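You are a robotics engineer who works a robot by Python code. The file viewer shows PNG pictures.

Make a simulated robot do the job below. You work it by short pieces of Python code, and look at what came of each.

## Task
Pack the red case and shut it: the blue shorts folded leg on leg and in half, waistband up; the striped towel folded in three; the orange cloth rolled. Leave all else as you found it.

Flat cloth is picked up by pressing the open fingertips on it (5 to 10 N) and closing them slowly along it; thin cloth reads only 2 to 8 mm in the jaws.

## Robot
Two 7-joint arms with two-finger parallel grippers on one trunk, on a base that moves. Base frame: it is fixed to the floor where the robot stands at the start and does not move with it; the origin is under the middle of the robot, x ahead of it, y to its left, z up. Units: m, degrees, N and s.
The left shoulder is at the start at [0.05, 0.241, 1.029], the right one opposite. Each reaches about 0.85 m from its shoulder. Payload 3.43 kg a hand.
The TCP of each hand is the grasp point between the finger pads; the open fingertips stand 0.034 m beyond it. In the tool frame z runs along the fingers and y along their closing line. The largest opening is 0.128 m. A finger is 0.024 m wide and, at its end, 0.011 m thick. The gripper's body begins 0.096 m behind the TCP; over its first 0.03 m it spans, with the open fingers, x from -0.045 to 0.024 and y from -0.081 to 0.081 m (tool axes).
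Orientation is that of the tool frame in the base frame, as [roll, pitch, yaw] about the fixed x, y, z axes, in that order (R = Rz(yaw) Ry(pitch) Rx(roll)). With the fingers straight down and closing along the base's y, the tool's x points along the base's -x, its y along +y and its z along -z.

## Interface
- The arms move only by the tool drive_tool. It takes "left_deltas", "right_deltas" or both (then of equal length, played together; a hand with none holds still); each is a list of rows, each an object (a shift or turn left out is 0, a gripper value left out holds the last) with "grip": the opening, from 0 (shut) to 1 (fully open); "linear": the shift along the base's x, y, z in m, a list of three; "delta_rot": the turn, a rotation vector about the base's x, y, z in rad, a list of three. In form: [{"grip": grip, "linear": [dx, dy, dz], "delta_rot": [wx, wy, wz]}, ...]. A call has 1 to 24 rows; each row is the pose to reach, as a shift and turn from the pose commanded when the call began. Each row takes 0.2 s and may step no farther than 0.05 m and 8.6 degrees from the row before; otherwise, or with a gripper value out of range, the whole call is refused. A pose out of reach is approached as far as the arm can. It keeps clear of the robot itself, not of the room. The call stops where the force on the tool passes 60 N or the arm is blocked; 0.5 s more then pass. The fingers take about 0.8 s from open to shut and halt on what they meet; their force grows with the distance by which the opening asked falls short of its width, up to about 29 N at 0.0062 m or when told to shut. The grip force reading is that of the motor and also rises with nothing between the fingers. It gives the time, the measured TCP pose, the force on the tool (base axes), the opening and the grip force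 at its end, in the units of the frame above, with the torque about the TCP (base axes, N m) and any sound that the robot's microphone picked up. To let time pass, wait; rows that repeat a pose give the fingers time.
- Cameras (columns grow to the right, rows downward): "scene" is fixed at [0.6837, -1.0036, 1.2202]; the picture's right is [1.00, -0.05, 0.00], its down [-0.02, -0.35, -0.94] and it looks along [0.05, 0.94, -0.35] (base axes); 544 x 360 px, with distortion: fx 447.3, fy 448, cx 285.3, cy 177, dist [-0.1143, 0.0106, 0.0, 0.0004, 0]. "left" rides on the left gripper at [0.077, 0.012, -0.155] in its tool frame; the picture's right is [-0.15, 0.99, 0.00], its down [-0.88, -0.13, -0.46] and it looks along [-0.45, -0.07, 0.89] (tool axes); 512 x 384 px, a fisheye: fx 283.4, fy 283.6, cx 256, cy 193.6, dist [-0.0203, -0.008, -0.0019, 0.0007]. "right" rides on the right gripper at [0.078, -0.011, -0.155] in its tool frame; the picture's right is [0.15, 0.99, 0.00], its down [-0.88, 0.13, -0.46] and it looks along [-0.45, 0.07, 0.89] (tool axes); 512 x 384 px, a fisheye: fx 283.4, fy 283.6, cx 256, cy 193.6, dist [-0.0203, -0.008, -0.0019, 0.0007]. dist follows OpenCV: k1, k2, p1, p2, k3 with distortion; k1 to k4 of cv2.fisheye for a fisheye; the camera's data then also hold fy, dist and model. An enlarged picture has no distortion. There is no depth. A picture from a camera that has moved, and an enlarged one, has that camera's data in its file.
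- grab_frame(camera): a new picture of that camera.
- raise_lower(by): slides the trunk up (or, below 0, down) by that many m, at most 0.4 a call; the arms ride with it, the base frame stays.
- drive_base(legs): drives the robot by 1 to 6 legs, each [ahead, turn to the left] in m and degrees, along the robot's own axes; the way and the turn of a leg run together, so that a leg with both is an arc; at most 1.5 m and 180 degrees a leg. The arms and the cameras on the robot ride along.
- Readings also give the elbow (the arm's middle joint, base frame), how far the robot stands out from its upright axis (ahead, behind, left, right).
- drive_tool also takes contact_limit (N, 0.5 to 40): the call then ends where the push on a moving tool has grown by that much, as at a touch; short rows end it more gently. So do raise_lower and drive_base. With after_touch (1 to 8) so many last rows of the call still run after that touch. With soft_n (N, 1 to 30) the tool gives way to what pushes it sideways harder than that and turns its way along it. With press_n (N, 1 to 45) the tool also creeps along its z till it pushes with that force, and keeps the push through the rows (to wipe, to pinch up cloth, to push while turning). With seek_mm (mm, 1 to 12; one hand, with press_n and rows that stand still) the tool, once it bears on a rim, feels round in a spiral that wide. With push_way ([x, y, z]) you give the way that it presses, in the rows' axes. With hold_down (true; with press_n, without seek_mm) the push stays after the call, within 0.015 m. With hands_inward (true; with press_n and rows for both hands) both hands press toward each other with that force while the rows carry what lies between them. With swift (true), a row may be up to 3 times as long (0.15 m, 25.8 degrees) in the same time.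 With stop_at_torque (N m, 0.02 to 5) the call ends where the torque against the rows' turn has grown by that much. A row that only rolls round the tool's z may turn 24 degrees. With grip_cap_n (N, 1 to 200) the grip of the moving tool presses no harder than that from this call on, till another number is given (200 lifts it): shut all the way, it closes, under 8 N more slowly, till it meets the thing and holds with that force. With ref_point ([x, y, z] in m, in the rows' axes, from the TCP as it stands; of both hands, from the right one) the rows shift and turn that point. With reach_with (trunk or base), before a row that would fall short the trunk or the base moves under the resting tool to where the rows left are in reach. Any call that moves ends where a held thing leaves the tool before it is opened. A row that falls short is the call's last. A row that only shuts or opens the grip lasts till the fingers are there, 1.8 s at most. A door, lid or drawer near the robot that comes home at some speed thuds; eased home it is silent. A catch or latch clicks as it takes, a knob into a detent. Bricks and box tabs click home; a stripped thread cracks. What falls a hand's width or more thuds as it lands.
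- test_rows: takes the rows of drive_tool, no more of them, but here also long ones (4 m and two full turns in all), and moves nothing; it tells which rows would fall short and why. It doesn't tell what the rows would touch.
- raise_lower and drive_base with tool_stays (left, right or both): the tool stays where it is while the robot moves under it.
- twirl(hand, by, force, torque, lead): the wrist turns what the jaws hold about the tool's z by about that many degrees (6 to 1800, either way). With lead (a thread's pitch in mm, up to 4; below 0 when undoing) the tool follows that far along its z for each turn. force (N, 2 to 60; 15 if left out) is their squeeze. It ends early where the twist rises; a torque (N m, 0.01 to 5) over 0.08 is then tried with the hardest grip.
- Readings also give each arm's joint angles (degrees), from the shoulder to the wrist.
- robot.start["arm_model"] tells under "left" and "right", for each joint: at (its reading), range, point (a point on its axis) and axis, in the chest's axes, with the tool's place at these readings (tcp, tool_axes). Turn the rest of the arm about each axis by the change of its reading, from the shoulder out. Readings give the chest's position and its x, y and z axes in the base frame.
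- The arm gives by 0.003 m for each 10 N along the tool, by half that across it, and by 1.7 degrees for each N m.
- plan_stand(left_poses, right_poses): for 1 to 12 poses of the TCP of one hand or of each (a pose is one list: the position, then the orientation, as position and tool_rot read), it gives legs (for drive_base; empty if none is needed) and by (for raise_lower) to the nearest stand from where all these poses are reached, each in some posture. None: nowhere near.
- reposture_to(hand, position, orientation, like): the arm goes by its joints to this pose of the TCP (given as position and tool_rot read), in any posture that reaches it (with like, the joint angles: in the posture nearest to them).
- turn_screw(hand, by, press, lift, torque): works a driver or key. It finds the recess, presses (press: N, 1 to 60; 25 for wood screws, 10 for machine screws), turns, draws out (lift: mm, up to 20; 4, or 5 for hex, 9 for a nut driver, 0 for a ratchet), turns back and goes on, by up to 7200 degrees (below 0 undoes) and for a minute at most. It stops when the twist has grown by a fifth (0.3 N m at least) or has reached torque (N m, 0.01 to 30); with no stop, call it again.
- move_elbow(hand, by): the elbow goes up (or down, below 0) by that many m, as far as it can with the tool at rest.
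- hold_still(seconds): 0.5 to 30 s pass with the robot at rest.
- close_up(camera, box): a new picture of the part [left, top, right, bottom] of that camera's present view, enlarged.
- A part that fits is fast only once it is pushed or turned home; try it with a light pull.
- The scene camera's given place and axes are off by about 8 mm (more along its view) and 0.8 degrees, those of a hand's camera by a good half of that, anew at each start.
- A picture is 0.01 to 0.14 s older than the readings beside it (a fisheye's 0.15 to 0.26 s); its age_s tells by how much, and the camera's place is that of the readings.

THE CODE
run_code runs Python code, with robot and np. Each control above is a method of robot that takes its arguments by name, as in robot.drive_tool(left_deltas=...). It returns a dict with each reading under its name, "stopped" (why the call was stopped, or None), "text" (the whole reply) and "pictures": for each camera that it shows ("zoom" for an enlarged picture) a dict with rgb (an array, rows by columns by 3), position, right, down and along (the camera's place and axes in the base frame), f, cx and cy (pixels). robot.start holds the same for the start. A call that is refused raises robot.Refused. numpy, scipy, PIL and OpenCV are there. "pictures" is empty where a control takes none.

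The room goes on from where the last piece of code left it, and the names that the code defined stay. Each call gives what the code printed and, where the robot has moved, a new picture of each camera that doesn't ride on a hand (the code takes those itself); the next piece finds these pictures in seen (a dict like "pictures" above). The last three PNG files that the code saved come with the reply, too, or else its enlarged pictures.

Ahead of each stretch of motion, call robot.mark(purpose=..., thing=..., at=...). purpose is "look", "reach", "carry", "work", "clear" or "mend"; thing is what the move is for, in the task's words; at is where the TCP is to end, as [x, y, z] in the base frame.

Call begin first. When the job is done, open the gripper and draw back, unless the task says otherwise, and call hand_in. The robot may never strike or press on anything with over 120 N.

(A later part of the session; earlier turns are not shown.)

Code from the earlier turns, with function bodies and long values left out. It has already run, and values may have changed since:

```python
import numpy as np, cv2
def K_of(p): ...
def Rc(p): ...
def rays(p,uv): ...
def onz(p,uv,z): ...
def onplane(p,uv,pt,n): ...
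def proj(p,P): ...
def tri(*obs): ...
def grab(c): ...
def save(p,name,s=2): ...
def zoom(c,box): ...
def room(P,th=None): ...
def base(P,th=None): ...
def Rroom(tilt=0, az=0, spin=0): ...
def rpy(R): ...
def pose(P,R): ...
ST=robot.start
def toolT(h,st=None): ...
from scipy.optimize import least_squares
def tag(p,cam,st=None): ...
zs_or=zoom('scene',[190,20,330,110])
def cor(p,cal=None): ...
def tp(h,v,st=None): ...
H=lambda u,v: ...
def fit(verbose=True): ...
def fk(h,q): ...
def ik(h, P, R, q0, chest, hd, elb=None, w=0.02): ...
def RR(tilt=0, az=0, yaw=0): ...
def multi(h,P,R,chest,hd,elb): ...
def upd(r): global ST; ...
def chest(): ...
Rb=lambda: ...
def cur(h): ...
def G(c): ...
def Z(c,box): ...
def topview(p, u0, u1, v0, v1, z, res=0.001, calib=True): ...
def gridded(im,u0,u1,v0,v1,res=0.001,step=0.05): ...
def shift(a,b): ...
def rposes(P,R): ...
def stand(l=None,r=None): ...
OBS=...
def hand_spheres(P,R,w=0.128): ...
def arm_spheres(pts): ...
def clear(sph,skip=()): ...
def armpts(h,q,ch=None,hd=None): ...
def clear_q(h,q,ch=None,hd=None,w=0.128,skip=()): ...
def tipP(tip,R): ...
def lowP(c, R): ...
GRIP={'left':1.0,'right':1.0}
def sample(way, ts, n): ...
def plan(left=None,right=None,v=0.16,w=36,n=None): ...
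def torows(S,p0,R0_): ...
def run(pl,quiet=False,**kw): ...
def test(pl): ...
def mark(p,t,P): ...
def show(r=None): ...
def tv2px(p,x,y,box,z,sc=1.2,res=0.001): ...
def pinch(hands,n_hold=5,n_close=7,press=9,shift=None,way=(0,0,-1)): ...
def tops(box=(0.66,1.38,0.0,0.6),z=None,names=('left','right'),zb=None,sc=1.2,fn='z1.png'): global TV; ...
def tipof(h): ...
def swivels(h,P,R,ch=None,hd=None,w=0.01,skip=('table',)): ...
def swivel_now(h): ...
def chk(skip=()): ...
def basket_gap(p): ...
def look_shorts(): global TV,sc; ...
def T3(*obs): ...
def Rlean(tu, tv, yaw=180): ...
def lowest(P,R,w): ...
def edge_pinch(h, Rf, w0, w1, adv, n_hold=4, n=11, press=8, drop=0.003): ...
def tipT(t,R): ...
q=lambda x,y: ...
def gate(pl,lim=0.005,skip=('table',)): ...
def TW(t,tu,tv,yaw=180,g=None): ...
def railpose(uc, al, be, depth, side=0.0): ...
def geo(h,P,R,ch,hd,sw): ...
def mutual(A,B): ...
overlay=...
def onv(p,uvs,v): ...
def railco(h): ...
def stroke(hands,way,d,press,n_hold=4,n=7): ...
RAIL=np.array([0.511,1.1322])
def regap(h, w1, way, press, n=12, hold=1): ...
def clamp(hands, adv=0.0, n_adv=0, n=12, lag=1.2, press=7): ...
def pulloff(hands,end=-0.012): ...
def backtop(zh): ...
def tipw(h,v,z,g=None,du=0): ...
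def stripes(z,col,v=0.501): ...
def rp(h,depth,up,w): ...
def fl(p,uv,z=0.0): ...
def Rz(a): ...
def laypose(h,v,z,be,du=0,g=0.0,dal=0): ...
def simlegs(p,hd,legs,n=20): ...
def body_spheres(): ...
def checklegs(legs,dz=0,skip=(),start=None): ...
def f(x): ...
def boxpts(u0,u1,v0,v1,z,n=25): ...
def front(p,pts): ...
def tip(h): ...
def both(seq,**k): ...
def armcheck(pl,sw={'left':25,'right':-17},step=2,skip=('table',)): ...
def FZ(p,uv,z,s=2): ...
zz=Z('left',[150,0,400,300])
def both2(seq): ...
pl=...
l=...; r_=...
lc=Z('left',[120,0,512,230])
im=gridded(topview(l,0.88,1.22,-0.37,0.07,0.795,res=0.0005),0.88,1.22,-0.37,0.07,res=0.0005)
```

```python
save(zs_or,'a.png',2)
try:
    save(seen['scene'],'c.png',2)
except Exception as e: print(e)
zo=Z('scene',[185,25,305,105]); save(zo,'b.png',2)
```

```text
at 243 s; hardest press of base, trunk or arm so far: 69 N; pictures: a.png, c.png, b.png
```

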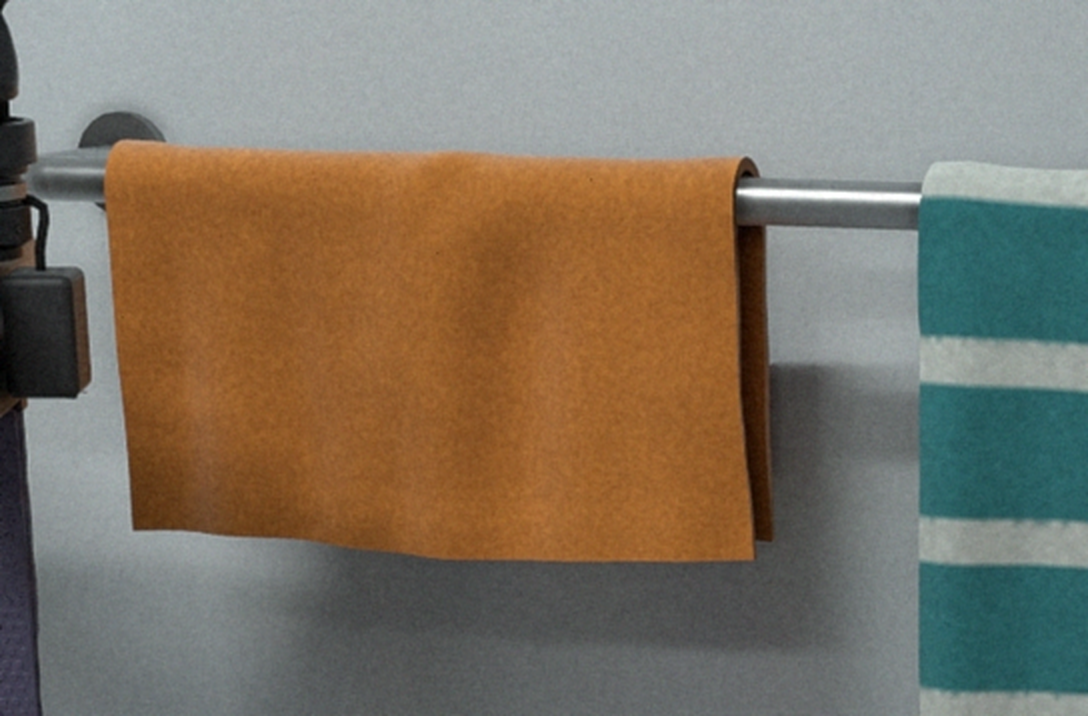

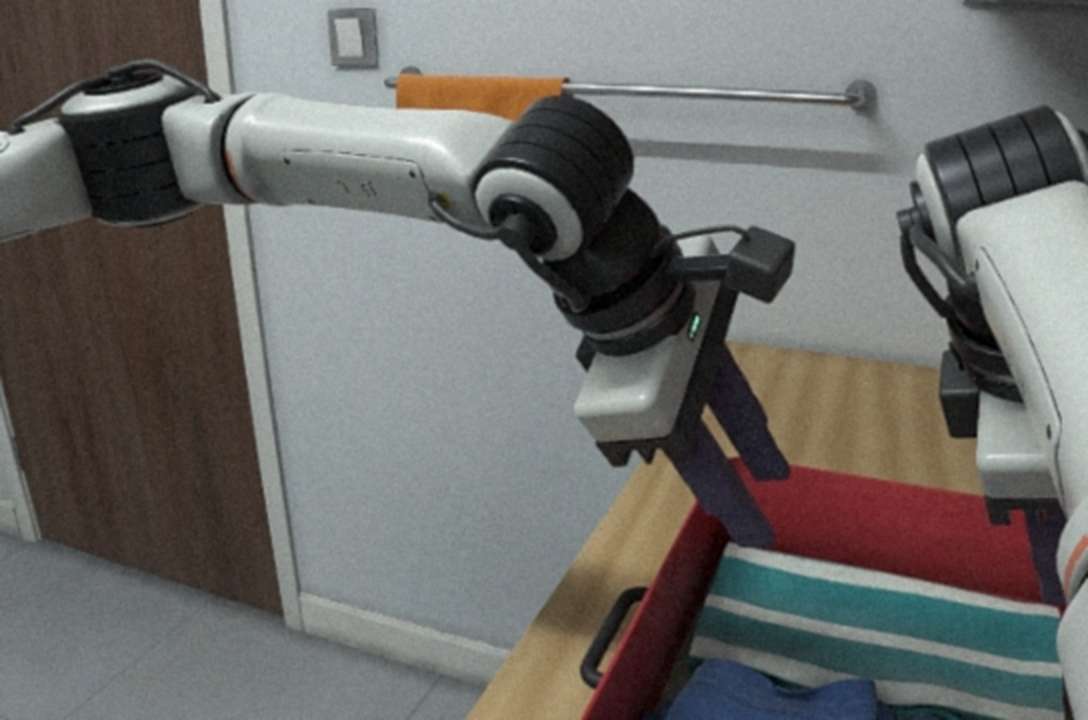

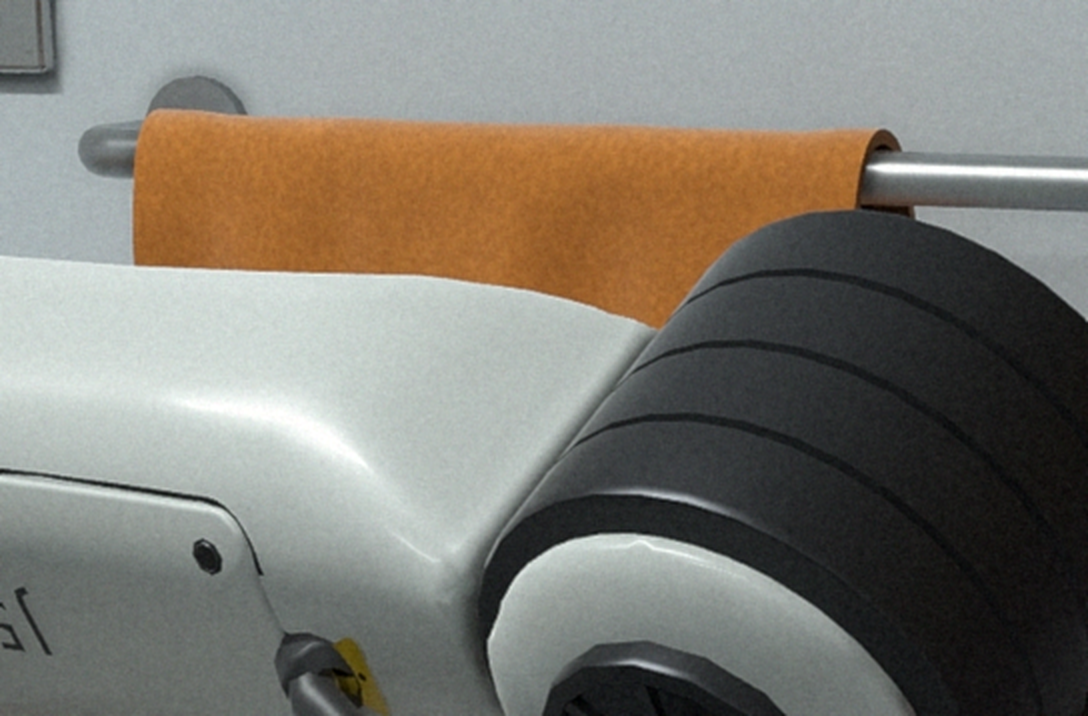

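```python
def frameBE(be): 
    b=np.radians(be); return np.array([0,np.sin(b),-np.cos(b)]),np.array([0,np.cos(b),np.sin(b)])
UC={'left':0.362,'right':0.537}; BE2=20
def rp2(h,depth,front,w):
    P,R=railpose(UC[h],0,BE2,depth,front+w/2); return (P,R,w/0.128)
B3=np.array([0.198,0.07]); print(basket_gap(B3))
ob=OBS.pop('orange')
for hd3 in (75,81):
  for depth,front_,w in((-0.04,-0.035,0.06),(0.108,-0.01,0.031),(0.02,-0.01,0.031)):
    s=''
    for h in('left','right'):
        P,R,_=rp2(h,depth,front_,w); d,q2,q6,pts=geo(h,P,R,np.array([*B3,1.226]),hd3,10)
        s+=' | %s d %.3f q2 %.0f q6 %.0f %s %s'%(h[0],d,q2,q6,clear(arm_spheres(pts))[0],clear(hand_spheres(P,R,w),('rail',))[0])
    print(hd3,depth,s)
VT={'left':0.2875,'right':0.1125}
def tpose(h,u,z,be,g=0.0,dv=0.0):
    R=Rz(-90)@Rlean(0,be,180); return (np.array([u,VT[h]+dv,z])-0.034*R[:,2],R,g)
for hd3,chz in((8,1.05),(10,1.0)):
  for u,z,be in((0.80,1.02,20),(0.80,1.0,25),(0.92,0.89,40),(1.02,0.805,55),(0.95,0.85,45)):
    s=''
    for h in('left','right'):
        P,R,_=tpose(h,u,z,be); d,q2,q6,pts=geo(h,P,R,np.array([*B3,chz]),hd3,0)
        s+=' | %s d %.3f q2 %.0f q6 %.0f %s %s'%(h[0],d,q2,q6,clear(arm_spheres(pts))[0],clear(hand_spheres(P,R,0.007))[0])
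    print(hd3,chz,u,z,be,s)
OBS['orange']=ob
c,hd=chest()
def f(x):
    p,a=simlegs(c[:2],hd,[[-0.17,x[0]],[x[1],0],[x[2],81-hd-x[0]]])[-1]; return [*(p-B3)*100,(x[0]-75)*0.05]
s_=least_squares(f,[75,0.45,0.6]).x; legsB=[[-0.17,float(s_[0])],[float(s_[1]),0.0],[float(s_[2]),float(81-hd-s_[0])]]; print(legsB)
path=checklegs(legsB[:1]); path=simlegs(c[:2],hd,legsB); print([(p.round(2).tolist(),round(a),basket_gap(p)) for p,a in path[::5]])
```

```text
0.2903
75 -0.04  | l d 0.484 q2 -3 q6 105 (0.102, 'wall', 'upper') (0.067, 'wall', 'finger') | r d 0.407 q2 47 q6 85 (0.149, 'wall', 'fore') (0.067, 'wall', 'finger')
75 0.108  | l d 0.479 q2 -0 q6 90 (0.076, 'wall', 'upper') (0.015, 'wall', 'body') | r d 0.420 q2 44 q6 72 (0.089, 'wall', 'fore') (0.015, 'wall', 'body')
75 0.02  | l d 0.480 q2 -1 q6 99 (0.089, 'wall', 'upper') (0.045, 'wall', 'body') | r d 0.412 q2 46 q6 80 (0.119, 'wall', 'fore') (0.045, 'wall', 'body')
81 -0.04  | l d 0.503 q2 -10 q6 104 (0.127, 'wall', 'upper') (0.067, 'wall', 'finger') | r d 0.385 q2 55 q6 85 (0.149, 'wall', 'fore') (0.067, 'wall', 'finger')
81 0.108  | l d 0.501 q2 -8 q6 89 (0.089, 'wall', 'fore') (0.015, 'wall', 'body') | r d 0.395 q2 53 q6 72 (0.089, 'wall', 'fore') (0.015, 'wall', 'body')
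81 0.02  | l d 0.501 q2 -9 q6 97 (0.115, 'wall', 'upper') (0.045, 'wall', 'body') | r d 0.388 q2 54 q6 80 (0.119, 'wall', 'fore') (0.045, 'wall', 'body')
8 1.05 0.8 1.02 20  | l d 0.543 q2 17 q6 94 (0.007, 'rail', 'upper') (0.165, 'rail', 'body') | r d 0.554 q2 2 q6 101 (0.289, 'shelf', 'fore') (0.181, 'cleft', 'finger')
8 1.05 0.8 1.0 25  | l d 0.511 q2 23 q6 89 (-0.023, 'rail', 'upper') (0.165, 'rail', 'body') | r d 0.526 q2 6 q6 97 (0.312, 'shelf', 'fore') (0.166, 'cleft', 'finger')
8 1.05 0.92 0.89 40  | l d 0.535 q2 18 q6 61 (0.014, 'rail', 'upper') (0.103, 'table', 'finger') | r d 0.542 q2 5 q6 74 (0.228, 'cleft', 'fore') (0.046, 'cleft', 'finger')
8 1.05 1.02 0.805 55  | l d 0.592 q2 4 q6 31 (0.114, 'rail', 'upper') (0.016, 'table', 'finger') | r d 0.593 q2 -6 q6 47 (0.096, 'cleft', 'fore') (0.016, 'table', 'finger')
8 1.05 0.95 0.85 45  | l d 0.546 q2 16 q6 51 (0.042, 'rail', 'upper') (0.063, 'table', 'finger') | r d 0.551 q2 4 q6 66 (0.177, 'cleft', 'fore') (0.041, 'cleft', 'finger')
10 1.0 0.8 1.02 20  | l d 0.573 q2 9 q6 98 (0.036, 'rail', 'upper') (0.165, 'rail', 'body') | r d 0.569 q2 1 q6 105 (0.289, 'shelf', 'fore') (0.181, 'cleft', 'finger')
10 1.0 0.8 1.0 25  | l d 0.540 q2 16 q6 92 (0.0, 'rail', 'upper') (0.165, 'rail', 'body') | r d 0.539 q2 6 q6 102 (0.312, 'shelf', 'fore') (0.166, 'cleft', 'finger')
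10 1.0 0.92 0.89 40  | l d 0.550 q2 13 q6 64 (0.042, 'rail', 'upper') (0.103, 'table', 'finger') | r d 0.540 q2 8 q6 78 (0.228, 'cleft', 'fore') (0.046, 'cleft', 'finger')
10 1.0 1.02 0.805 55  | l d 0.595 q2 0 q6 35 (0.133, 'table', 'fore') (0.016, 'table', 'finger') | r d 0.579 q2 1 q6 53 (0.096, 'cleft', 'fore') (0.016, 'table', 'finger')
10 1.0 0.95 0.85 45  | l d 0.556 q2 12 q6 55 (0.068, 'rail', 'upper') (0.063, 'table', 'finger') | r d 0.544 q2 7 q6 70 (0.177, 'cleft', 'fore') (0.041, 'cleft', 'finger')
[[-0.17, 75.0], [0.24737078050628758, 0.0], [0.7607391736400864, -58.871258754756695]]
end [ 0.641 -0.771] 139.9 basket 0.3405 table corner 0.31 {'lid': (0.038, 'rfinger', 65), 'cleatR': (0.044, 'rfore', 65), 'lid3': (0.044, 'rcam', 65), 'cfront': (0.043, 'lfinger', 72), 'shelf': (0.066, 'rfore', 69), 'cleft': (0.071, 'rfinger', 87), 'table': (0.149, 'rfinger', 102)}
[([0.61, -0.62], 65, 0.3323), ([0.6, -0.66], 84, 0.3743), ([0.6, -0.7], 102, 0.4157), ([0.61, -0.74], 121, 0.4522), ([0.64, -0.77], 140, 0.4799), ([0.59, -0.73], 140, 0.4476), ([0.55, -0.69], 140, 0.4153), ([0.5, -0.65], 140, 0.383), ([0.45, -0.61], 140, 0.3506), ([0.32, -0.47], 125, 0.2575), ([0.24, -0.3], 110, 0.2307), ([0.19, -0.12], 96, 0.2648), ([0.2, 0.07], 81, 0.2903)]
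at 243 s; hardest press of base, trunk or arm so far: 69 N; pictures: none, as the robot has not moved
```

```python
c,hd=chest(); print(c,hd,tip('left'),tip('right'),GRIP)
B3=np.array([0.195,0.06]); HD3=80
def mk(x): return [[-0.17,float(x[0])],[float(x[1]),0.0],[0.42,float(HD3-hd-x[0])],[float(x[2]),0.0]]
def f(x):
    p,a=simlegs(c[:2],hd,mk(x))[-1]; return [*(p-B3)*100,(x[0]-82)*0.3]
s_=least_squares(f,[82,0.4,0.3]).x; legsB=mk(s_); print(legsB)
checklegs(legsB[:1]); path=simlegs(c[:2],hd,legsB); print([(p.round(2).tolist(),round(a),basket_gap(p)) for p,a in path[::5]])
```

```text
[ 0.6073 -0.6169  1.107 ] 64.8712587547567 [ 0.9679 -0.119   0.9299] [ 1.1482 -0.1194  0.9303] {'left': 0.3125, 'right': 0.3125}
[[-0.17, 82.0], [0.40573846579807943, 0.0], [0.42, -66.8712587547567], [0.2449406665151535, 0.0]]
end [ 0.65  -0.767] 146.9 basket 0.3405 table corner 0.31 {'lid': (0.038, 'rfinger', 65), 'cleatR': (0.044, 'rfore', 65), 'lid3': (0.044, 'rcam', 65), 'cfront': (0.044, 'lfinger', 69), 'shelf': (0.066, 'rfore', 69), 'cleft': (0.069, 'rfinger', 89), 'table': (0.146, 'rfinger', 102)}
[([0.61, -0.62], 65, 0.3323), ([0.6, -0.66], 85, 0.3743), ([0.6, -0.7], 106, 0.4153), ([0.62, -0.74], 126, 0.45), ([0.65, -0.77], 147, 0.4741), ([0.57, -0.71], 147, 0.4321), ([0.48, -0.66], 147, 0.39), ([0.4, -0.6], 147, 0.3486), ([0.31, -0.55], 147, 0.3268), ([0.23, -0.48], 130, 0.3214), ([0.18, -0.39], 113, 0.3193), ([0.15, -0.29], 97, 0.3061), ([0.15, -0.18], 80, 0.2949), ([0.16, -0.12], 80, 0.2937), ([0.17, -0.06], 80, 0.2931), ([0.18, -0.0], 80, 0.2925), ([0.19, 0.06], 80, 0.2917)]
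at 243 s; hardest press of base, trunk or arm so far: 69 N; pictures: none, as the robot has not moved
```

```python
mark('reach','orange cloth',rp2('right',-0.05,-0.035,0.06)[0])
r=robot.drive_base(legs=legsB[:1]); show(r); chk()
zo=Z('scene',[185,25,305,105]); save(zo,'a.png',2)
```

```text
NOTE: None ['hardest press of base, trunk or arm so far: 69 N']
t 247.2 chest [ 0.65  -0.766  1.107] hd 147.6
  l [ 0.2145 -0.3596  0.9583] z [-0.38  0.41 -0.83] x [0.28 0.91 0.32] F [-0.8 -3.2  0.2] w 0.0398 gf 0.0 elb [ 0.239 -0.75   1.151] q [  98   -3  -92   71 -111   73    9]
  r [ 0.2375 -0.1786  0.9594] z [-0.39  0.35 -0.85] x [0.25 0.93 0.27] F [-1.6 -2.4  2.5] w 0.0398 gf 0.0 elb [ 0.622 -0.248  1.089] q [  84   39  -71   80 -121   83  106]
   left swivel,d (7, 0.519) [(0.517, 'table', 'body'), (0.577, 'cright', 'body'), (0.582, 'cfront', 'body')]
   right swivel,d (-15, 0.494) [(0.259, 'cright', 'upper'), (0.263, 'cfront', 'upper'), (0.286, 'table', 'upper')]
at 247 s; hardest press of base, trunk or arm so far: 69 N; pictures: scene, a.png
```

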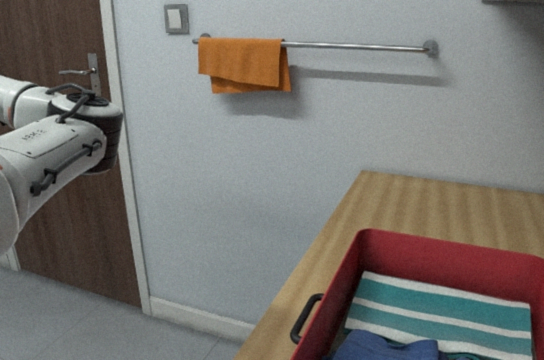

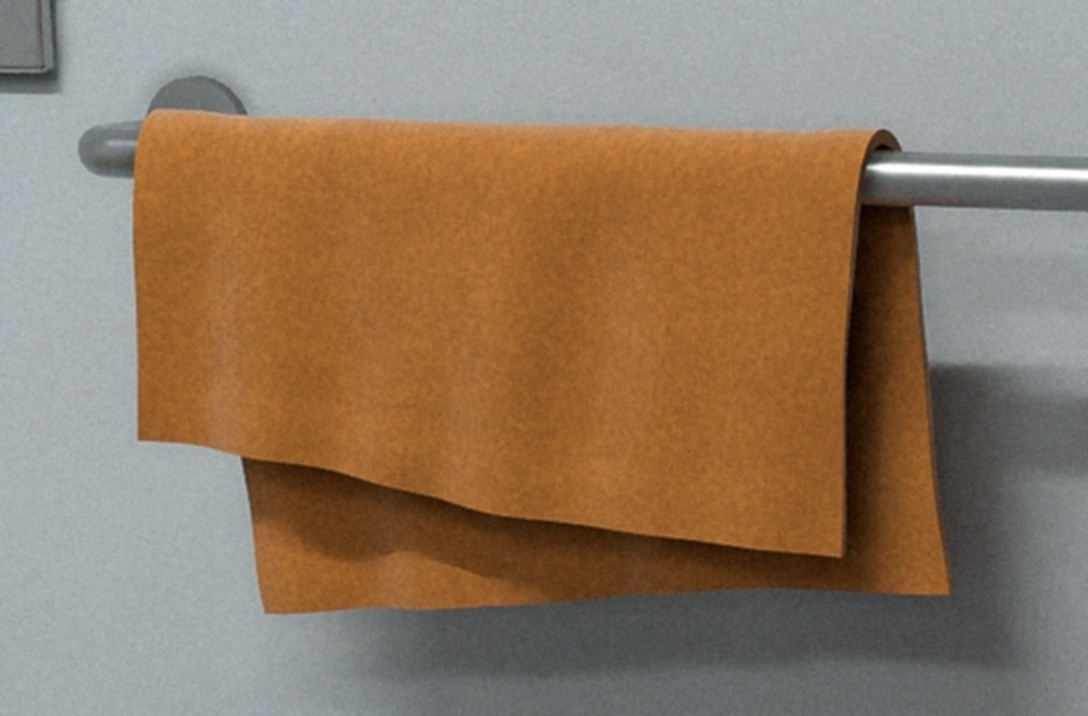

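```python
print('front hem',onv(zo,np.array([[138,440],[240,455],[330,470],[490,512],[690,540],[843,556]])/2,0.498).round(4))
print('front top edges',onv(zo,np.array([[135,160],[860,180]])/2,0.5).round(4))
print('back hem',onv(zo,np.array([[265,613],[500,605],[760,590],[950,595]])/2,0.523).round(4))
print('top',onv(zo,np.array([[160,109],[500,122],[880,128]])/2,0.511).round(4), 'bar',onv(zo,np.array([[1000,154],[1000,208],[80,148]])/2,0.511).round(4))
print('orig',onv(zs_or,np.array([[133,529],[754,560]])/2,0.498).round(4),onv(zs_or,np.array([[773,541]])/2,0.523).round(4))
```

```text
front hem [[0.3134 0.498  1.0382]
 [0.352  0.498  1.0354]
 [0.3855 0.498  1.0324]
 [0.4434 0.498  1.0223]
 [0.5139 0.498  1.0177]
 [0.5662 0.498  1.0159]]
front top edges [[0.3183 0.5    1.1274]
 [0.5715 0.5    1.1287]]
back hem [[0.3431 0.523  0.9785]
 [0.4329 0.523  0.9874]
 [0.527  0.523  0.9986]
 [0.5925 0.523  1.0014]]
top [[0.3221 0.511  1.1427]
 [0.4452 0.511  1.1416]
 [0.5736 0.511  1.143 ]] bar [[0.6123 0.511  1.1366]
 [0.6124 0.511  1.121 ]
 [0.2907 0.511  1.1297]]
orig [[0.3377 0.498  1.0029]
 [0.5903 0.498  1.0079]] [[0.588  0.523  1.0104]]
at 247 s; hardest press of base, trunk or arm so far: 69 N; pictures: none, as the robot has not moved
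```

```python
UC={'left':0.358,'right':0.533}
c,hd=chest(); T=Rz(hd-HD3); DZ=0.118; pre={}
for h in('left','right'):
    P,R,g=rp2(h,-0.055,-0.04,0.06); P=P+[0,-0.03,0]
    pre[h]=(T@(P-[*B3,0])+[c[0],c[1],-DZ],T@R,g); print(h,P.round(3),pre[h][0].round(3))
pl=plan(left=[pre['left']],right=[pre['right']],v=0.16); test(pl); armcheck(pl,{'left':10,'right':-10})
print(min(mutual(hand_spheres(a[0],a[1],0.06),hand_spheres(b[0],b[1],0.06)) for a,b in zip(pl['left'],pl['right'])))
if gate(pl,0.05):
    r=run(pl); r=robot.raise_lower(by=DZ); show(r)
    c,hd=chest()
    def mk(x): return [[float(x[0]),0.0],[float(x[1]),float(HD3-hd)],[float(x[2]),0.0]]
    s_=least_squares(lambda x:[*(simlegs(c[:2],hd,mk(x))[-1][0]-B3)*100,(x[1]-0.42)*5],[0.4,0.42,0.25]).x; legsB=mk(s_); print(legsB)
    path=checklegs(legsB)
```

```text
left [0.358 0.441 1.212] [ 0.36  -0.47   1.094]
right [0.533 0.441 1.212] [ 0.426 -0.308  1.094]
9 rows: every row is in reach
   left {}
   right {}
   left d 0.489 0.513 q2min -10.0 q6max 107.0 {}
   right d 0.372 0.481 q2min 39.0 q6max 102.0 {}
0.029141313285632894
NOTE: None ["left joints allow a turn about the tool's z of: [180.0, -170.0]", "right joints allow a turn about the tool's z of: [30.0, -300.0]", 'hardest press of base, trunk or arm so far: 69 N']
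t 249.7 chest [ 0.65  -0.766  1.107] hd 147.6
  l [ 0.3598 -0.4705  1.0943] z [-0.32  0.13 -0.94] x [0.38 0.92 0.  ] F [-1.6 -2.   1.9] w 0.0597 gf 0.2 elb [ 0.287 -0.76   1.271] q [122  -6 -84  81 -79 100   8]
  r [ 0.4269 -0.3086  1.0943] z [-0.32  0.13 -0.94] x [ 0.38  0.93 -0.  ] F [-0.8 -1.   2. ] w 0.0632 gf 0.1 elb [ 0.736 -0.23   1.161] q [105  59 -67 113 -82 106 135]
NOTE: None ['hardest press of base, trunk or arm so far: 69 N']
t 251.8 chest [ 0.65  -0.766  1.225] hd 147.6
  l [ 0.3594 -0.4699  1.2112] z [-0.32  0.13 -0.94] x [0.38 0.92 0.  ] F [-0.3 -2.1  1. ] w 0.0597 gf 0.0 elb [ 0.287 -0.76   1.389] q [122  -6 -84  81 -79 100   8]
  r [ 0.4265 -0.3077  1.211 ] z [-0.32  0.13 -0.94] x [ 0.38  0.93 -0.  ] F [-0.1 -0.8  1.5] w 0.0601 gf 0.1 elb [ 0.736 -0.23   1.278] q [105  59 -67 113 -82 106 135]
[[0.4012364378240516, 0.0], [0.42, -67.57125875475668], [0.25206786441719337, 0.0]]
end [0.195 0.06 ] 80.0 basket 0.2917 table corner 0.413 {'orange': (0.044, 'rfinger', 80), 'rail': (0.053, 'rfinger', 80), 'wall': (0.107, 'rfinger', 80)}
at 252 s; hardest press of base, trunk or arm so far: 69 N; pictures: scene
```

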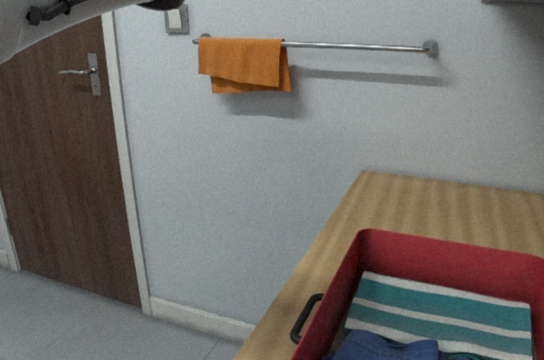

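```python
r=robot.drive_base(legs=legsB[:2]); show(r)
c,hd=chest(); print(basket_gap(c[:2]))
s_=least_squares(lambda x:[*(simlegs(c[:2],hd,[list(x)])[-1][0]-B3)*100],[0.25,0]).x; last=[[float(s_[0]),float(s_[1])]]; print(last)
path=checklegs(last)
```

```text
NOTE: None ['hardest press of base, trunk or arm so far: 69 N', 'cut short: leg 2']
t 257.8 chest [ 0.155 -0.184  1.225] hd 78.8
  l [0.3262 0.1931 1.2121] z [ 0.01  0.34 -0.94] x [ 1.   -0.02  0.  ] F [-4.   0.5  2.1] w 0.0597 gf 0.2 elb [0.03  0.156 1.389] q [122  -6 -84  81 -79 100   8]
  r [0.501  0.1895 1.2126] z [ 0.01  0.34 -0.94] x [ 1.   -0.02  0.  ] F [-1.8  0.6  2.6] w 0.0601 gf 0.1 elb [ 0.686 -0.069  1.279] q [105  59 -67 113 -82 106 135]
0.2921
[[0.24756318727531745, 3.8786892411186527]]
end [0.195 0.06 ] 82.6 basket 0.2895 table corner 0.662 {'orange': (0.046, 'rfinger', 82), 'rail': (0.054, 'lfinger', 83), 'wall': (0.091, 'rfinger', 83)}
at 258 s; hardest press of base, trunk or arm so far: 69 N; pictures: scene
```

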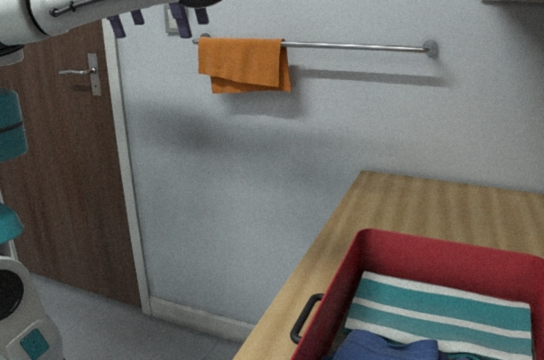

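```python
r=robot.drive_base(legs=[[0.245,4.5]]); show(r); chk(); c,hd=chest(); print(basket_gap(c[:2]))
l=Z('left',[0,190,512,198]); r_=Z('right',[0,190,512,198])
RP=np.r_[np.c_[np.linspace(0.295,0.95,30),np.full(30,RAIL[0]),np.full(30,RAIL[1])]]
save(overlay(l,front(l,RP),2),'b.png',1); save(overlay(r_,front(r_,RP),2),'c.png',1)
```

```text
NOTE: None ['hardest press of base, trunk or arm so far: 69 N']
t 259.9 chest [0.194 0.059 1.225] hd 83.6
  l [0.3347 0.4485 1.2119] z [-0.02  0.34 -0.94] x [1.   0.06 0.  ] F [-3.6  0.5  1.8] w 0.0597 gf 0.0 elb [0.042 0.387 1.389] q [122  -6 -84  81 -79 100   8]
  r [0.5093 0.4586 1.2125] z [-0.02  0.34 -0.94] x [1.   0.06 0.  ] F [-1.2  0.3  2.5] w 0.0601 gf 0.1 elb [0.714 0.214 1.279] q [105  59 -67 113 -82 106 135]
   left swivel,d (20, 0.49) [(0.046, 'orange', 'finger'), (0.054, 'rail', 'finger'), (0.099, 'wall', 'finger')]
   right swivel,d (-16, 0.371) [(0.046, 'orange', 'finger'), (0.054, 'rail', 'finger'), (0.087, 'wall', 'finger')]
0.2928
at 260 s; hardest press of base, trunk or arm so far: 69 N; pictures: scene, b.png, c.png
```

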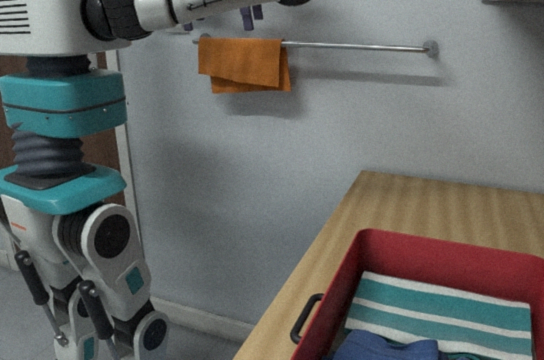

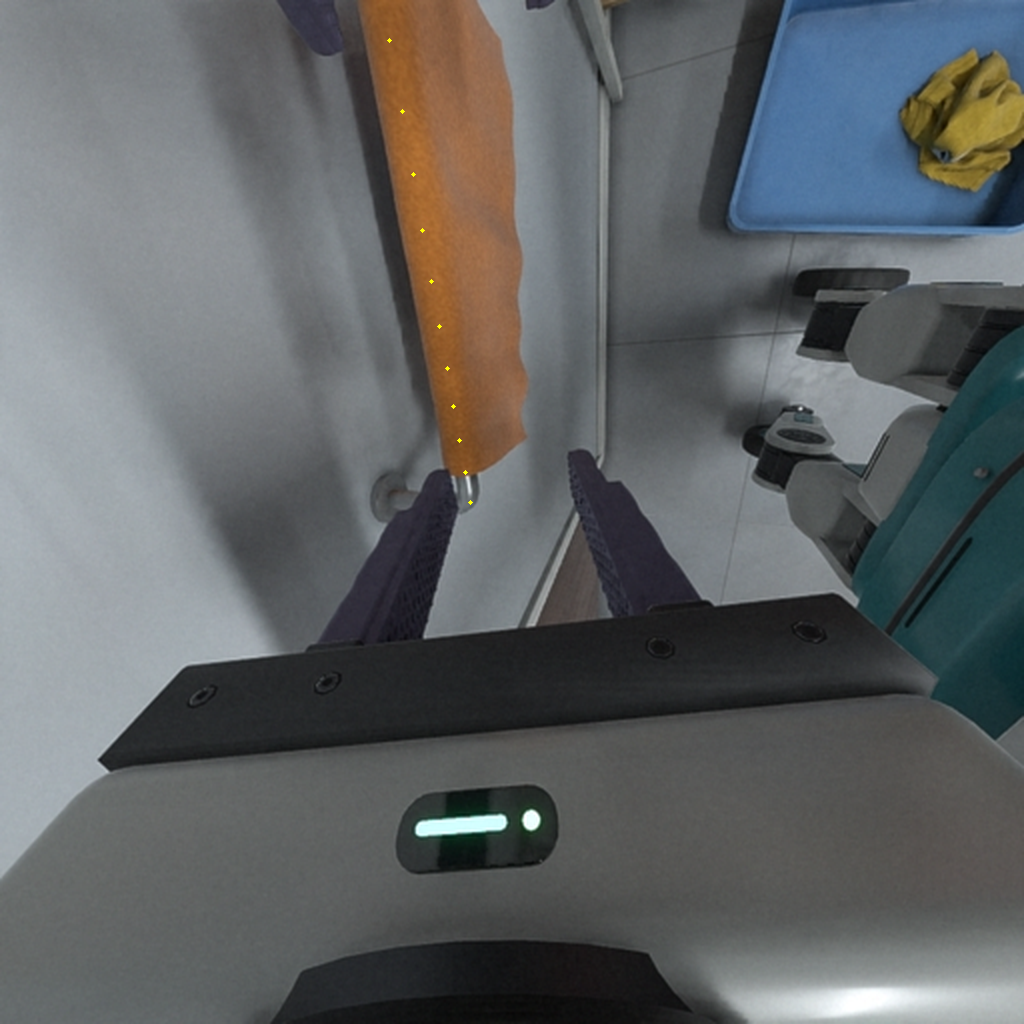

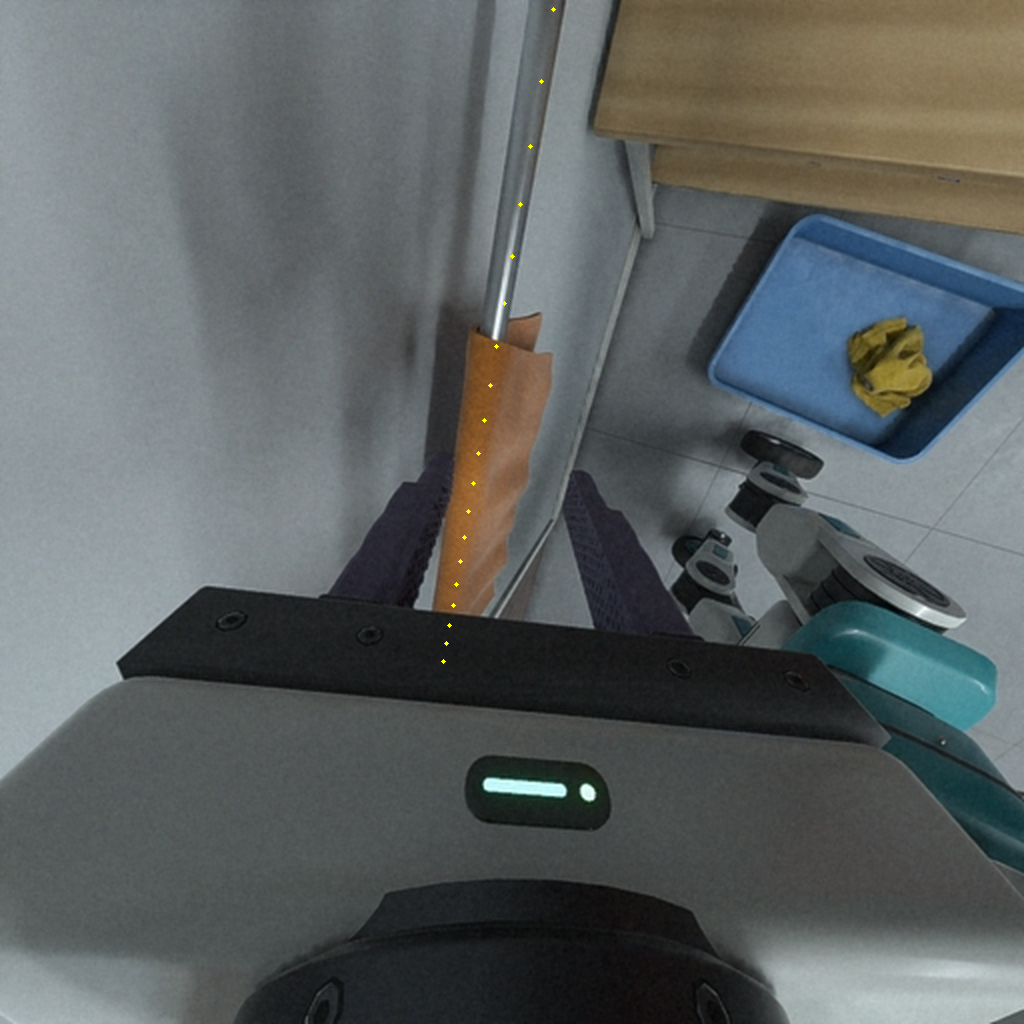

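```python
print('hem L',T3((zo,(138/2,440/2)),(l,(526/2,437/2))),'hem R',T3((zo,(843/2,556/2)),(r_,(552/2,355/2))),'back R',T3((zo,(950/2,595/2)),(r_,(541/2,313/2))))
print('rosette',T3((zo,(197/2,120/2)),(l,(385/2,497/2))))
E2,N2=frameBE(BE2)
def rco(h):
    t=tip(h)-np.array([0,*RAIL]); w=ST[h+'_grip_width']; return 'u %.3f depth %.4f rear %.4f front %.4f Fn %.1f'%(t[0],t@E2,t@N2+w/2,t@N2-w/2,room(ST[h+'_force'])[0]@N2)
D0={'left':0.088,'right':0.105}
W_={h:[rp2(h,-0.02,-0.058,0.08),rp2(h,D0[h],-0.058,0.08)] for h in D0}
pl=plan(**W_,v=0.09); test(pl); armcheck(pl,{'left':20,'right':-16})
for h in D0:
    P,R,g=rp2(h,D0[h],-0.011,0.032); print(clear(hand_spheres(P,R,0.032),('orange',)))
```

```text
hem L (array([0.3119, 0.4985, 1.0382]), [0.001, 0.001]) hem R (array([0.5604, 0.5054, 1.0144]), [0.0025, 0.0025]) back R (array([0.5891, 0.5266, 1.0003]), [0.0019, 0.0019])
rosette (array([0.2934, 0.5825, 1.1343]), [0.001, 0.001])
10 rows: every row is in reach
   left {'orange': (-0.001, 'finger', 9), 'rail': (-0.009, 'finger', 6), 'wall': (0.026, 'finger', 9)}
   right {'orange': (-0.001, 'finger', 9), 'rail': (-0.009, 'finger', 6), 'wall': (0.021, 'finger', 9)}
   left d 0.496 0.506 q2min -12.0 q6max 99.0 {}
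   right d 0.368 0.373 q2min 58.0 q6max 106.0 {}
[(-0.009, 'rail', 'finger'), (0.022, 'wall', 'body'), (0.499, 'table', 'finger')]
[(-0.009, 'rail', 'finger'), (0.016, 'wall', 'body'), (0.351, 'table', 'finger')]
at 260 s; hardest press of base, trunk or arm so far: 69 N; pictures: scene
```

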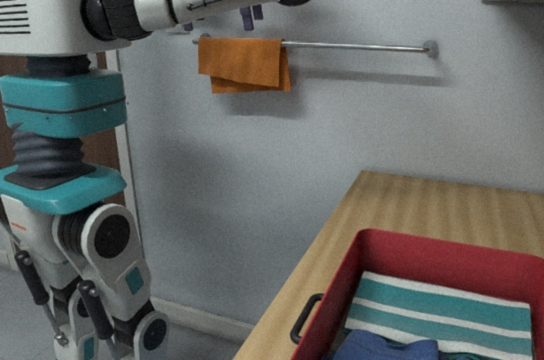

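```python
OBS['rail']=([0.285,0.503,1.124],[0.965,0.519,1.140]); OBS['brk1']=([0.272,0.51,1.11],[0.316,0.6,1.155]); OBS['brk2']=([0.925,0.51,1.11],[0.97,0.6,1.155]); OBS['wall']=([-1,0.589,0],[2,1,3])
D0={'left':0.087,'right':0.104}
W_={h:[rp2(h,-0.02,-0.058,0.079),rp2(h,D0[h],-0.058,0.079)] for h in D0}
pl=plan(**W_,v=0.09); test(pl)
if gate(pl,0.006,skip=('table','orange')):
    mark('reach','orange cloth',pl['right'][-1][0])
    r=run(pl); chk(('orange',)); print(rco('left'),'|',rco('right'))
    zo2=Z('scene',[185,10,305,105]); save(zo2,'a.png',2)
    l=Z('left',[0,190,512,198]); r_=Z('right',[0,190,512,198]); save(l,'b.png',1.5); save(r_,'c.png',1.5)
```

```text
10 rows: every row is in reach
   left {'brk1': (0.027, 'finger', 5), 'orange': (-0.002, 'finger', 9), 'rail': (0.011, 'finger', 9), 'wall': (0.019, 'finger', 9)}
   right {'orange': (-0.001, 'finger', 8), 'rail': (0.011, 'finger', 8), 'wall': (0.013, 'finger', 9)}
NOTE: None ["left joints allow a turn about the tool's z of: [170.0, -170.0]", "right joints allow a turn about the tool's z of: [40.0, -300.0]", 'hardest press of base, trunk or arm so far: 69 N']
t 262.4 chest [0.194 0.059 1.225] hd 83.6
  l [0.3576 0.5117 1.0763] z [-0.    0.34 -0.94] x [ 1.  0. -0.] F [-2.3 -1.2  1.8] w 0.0788 gf 0.0 elb [0.058 0.417 1.316] q [108  -8 -96  78 -91  86   3]
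  r [0.5331 0.5177 1.0602] z [-0.    0.34 -0.94] x [1. 0. 0.] F [-1.2  0.7  1.8] w 0.0788 gf 0.1 elb [0.721 0.211 1.22 ] q [  86   62  -75  112 -101   87  132]
   left swivel,d (18, 0.5) [(0.012, 'rail', 'finger'), (0.018, 'wall', 'finger'), (0.021, 'brk1', 'body')]
   right swivel,d (-8, 0.373) [(0.011, 'wall', 'finger'), (0.017, 'rail', 'finger'), (0.17, 'brk1', 'body')]
u 0.358 depth 0.0868 rear 0.0209 front -0.0579 Fn -0.5 | u 0.533 depth 0.1039 rear 0.0210 front -0.0578 Fn 1.3
at 262 s; hardest press of base, trunk or arm so far: 69 N; pictures: scene, a.png, b.png, c.png
```

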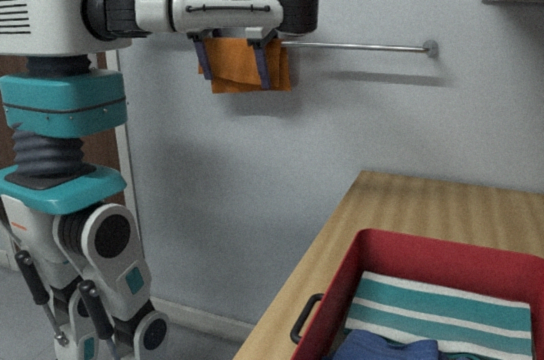

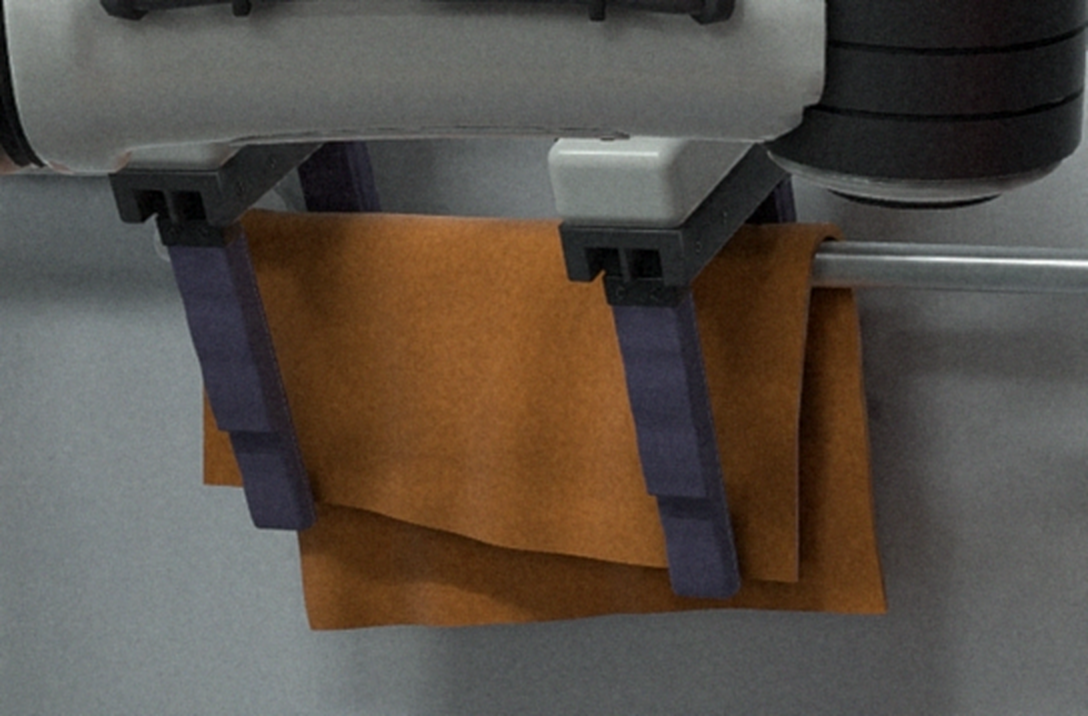

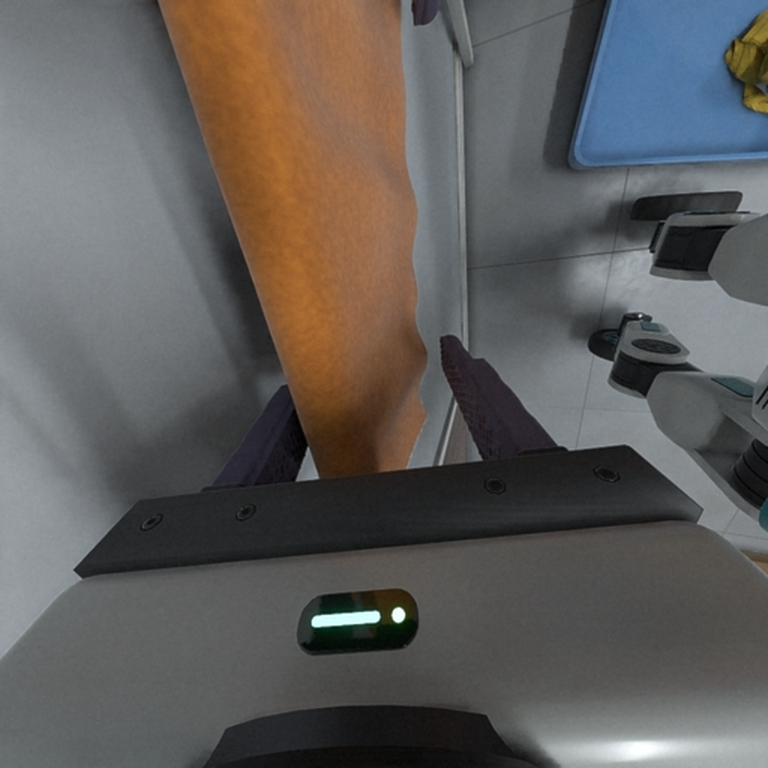

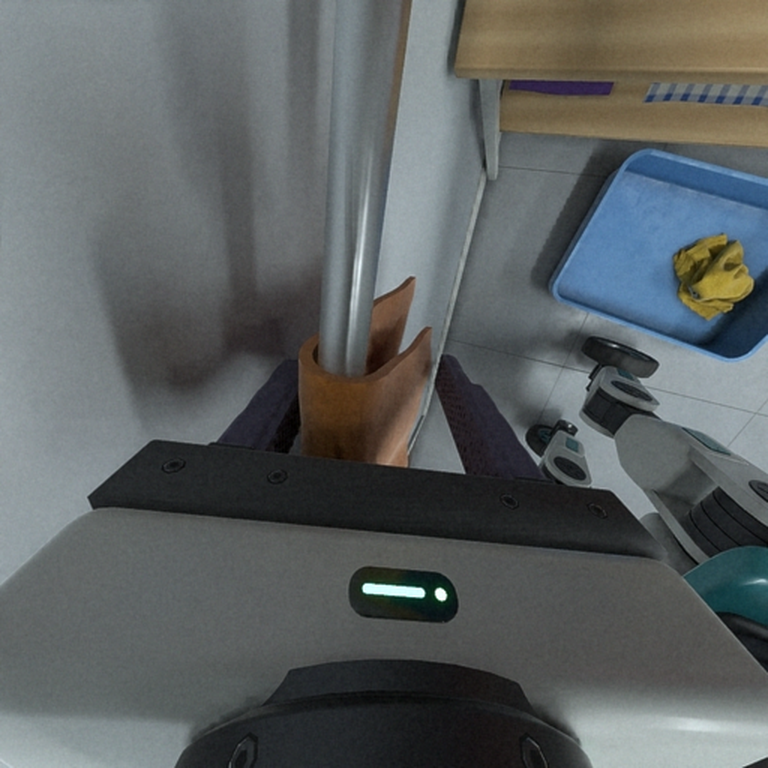

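```python
kw={}; n=7; w0=0.079; w1=0.035
for h in D0:
    rows=[]
    for i in range(n+1):
        f_=min(1,(i+1)/n); fa=min(1,max(0,(i+0.5)/n))
        rows.append({'linear':[float(x) for x in Rb()@(N2*0.0225*fa)],'grip':float((w0+(w1-w0)*f_)/0.128)})
    kw[h+'_deltas']=rows; GRIP[h]=w1/0.128
r=robot.drive_tool(**kw); show(r); print(rco('left'),'|',rco('right')); chk(('orange',))
zo2=Z('scene',[185,10,305,105]); save(zo2,'a.png',2)
l=Z('left',[0,190,512,198]); r_=Z('right',[0,190,512,198]); save(l,'b.png',1.5); save(r_,'c.png',1.5)
```

```text
NOTE: None ["left joints allow a turn about the tool's z of: [170.0, -170.0]", "right joints allow a turn about the tool's z of: [40.0, -300.0]", 'hardest press of base, trunk or arm so far: 69 N']
t 265.0 chest [0.194 0.059 1.228] hd 83.6
  l [0.358  0.5328 1.0837] z [-0.    0.34 -0.94] x [1. 0. 0.] F [-2.7 -0.1  0.3] w 0.0355 gf 0.1 elb [0.06  0.417 1.316] q [107  -9 -96  73 -91  86  -2]
  r [0.5335 0.5379 1.068 ] z [-0.    0.34 -0.94] x [1. 0. 0.] F [-1.8  0.2  1.9] w 0.0343 gf 0.2 elb [0.713 0.226 1.226] q [  88   59  -76  107 -100   87  130]
u 0.358 depth 0.0870 rear 0.0215 front -0.0140 Fn -0.0 | u 0.533 depth 0.1035 rear 0.0204 front -0.0139 Fn 0.8
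   left swivel,d (17, 0.514) [(0.006, 'rail', 'finger'), (0.013, 'wall', 'body'), (0.021, 'brk1', 'body')]
   right swivel,d (-8, 0.394) [(0.003, 'rail', 'finger'), (0.007, 'wall', 'body'), (0.17, 'brk1', 'body')]
at 265 s; hardest press of base, trunk or arm so far: 69 N; pictures: scene, a.png, b.png, c.png
```

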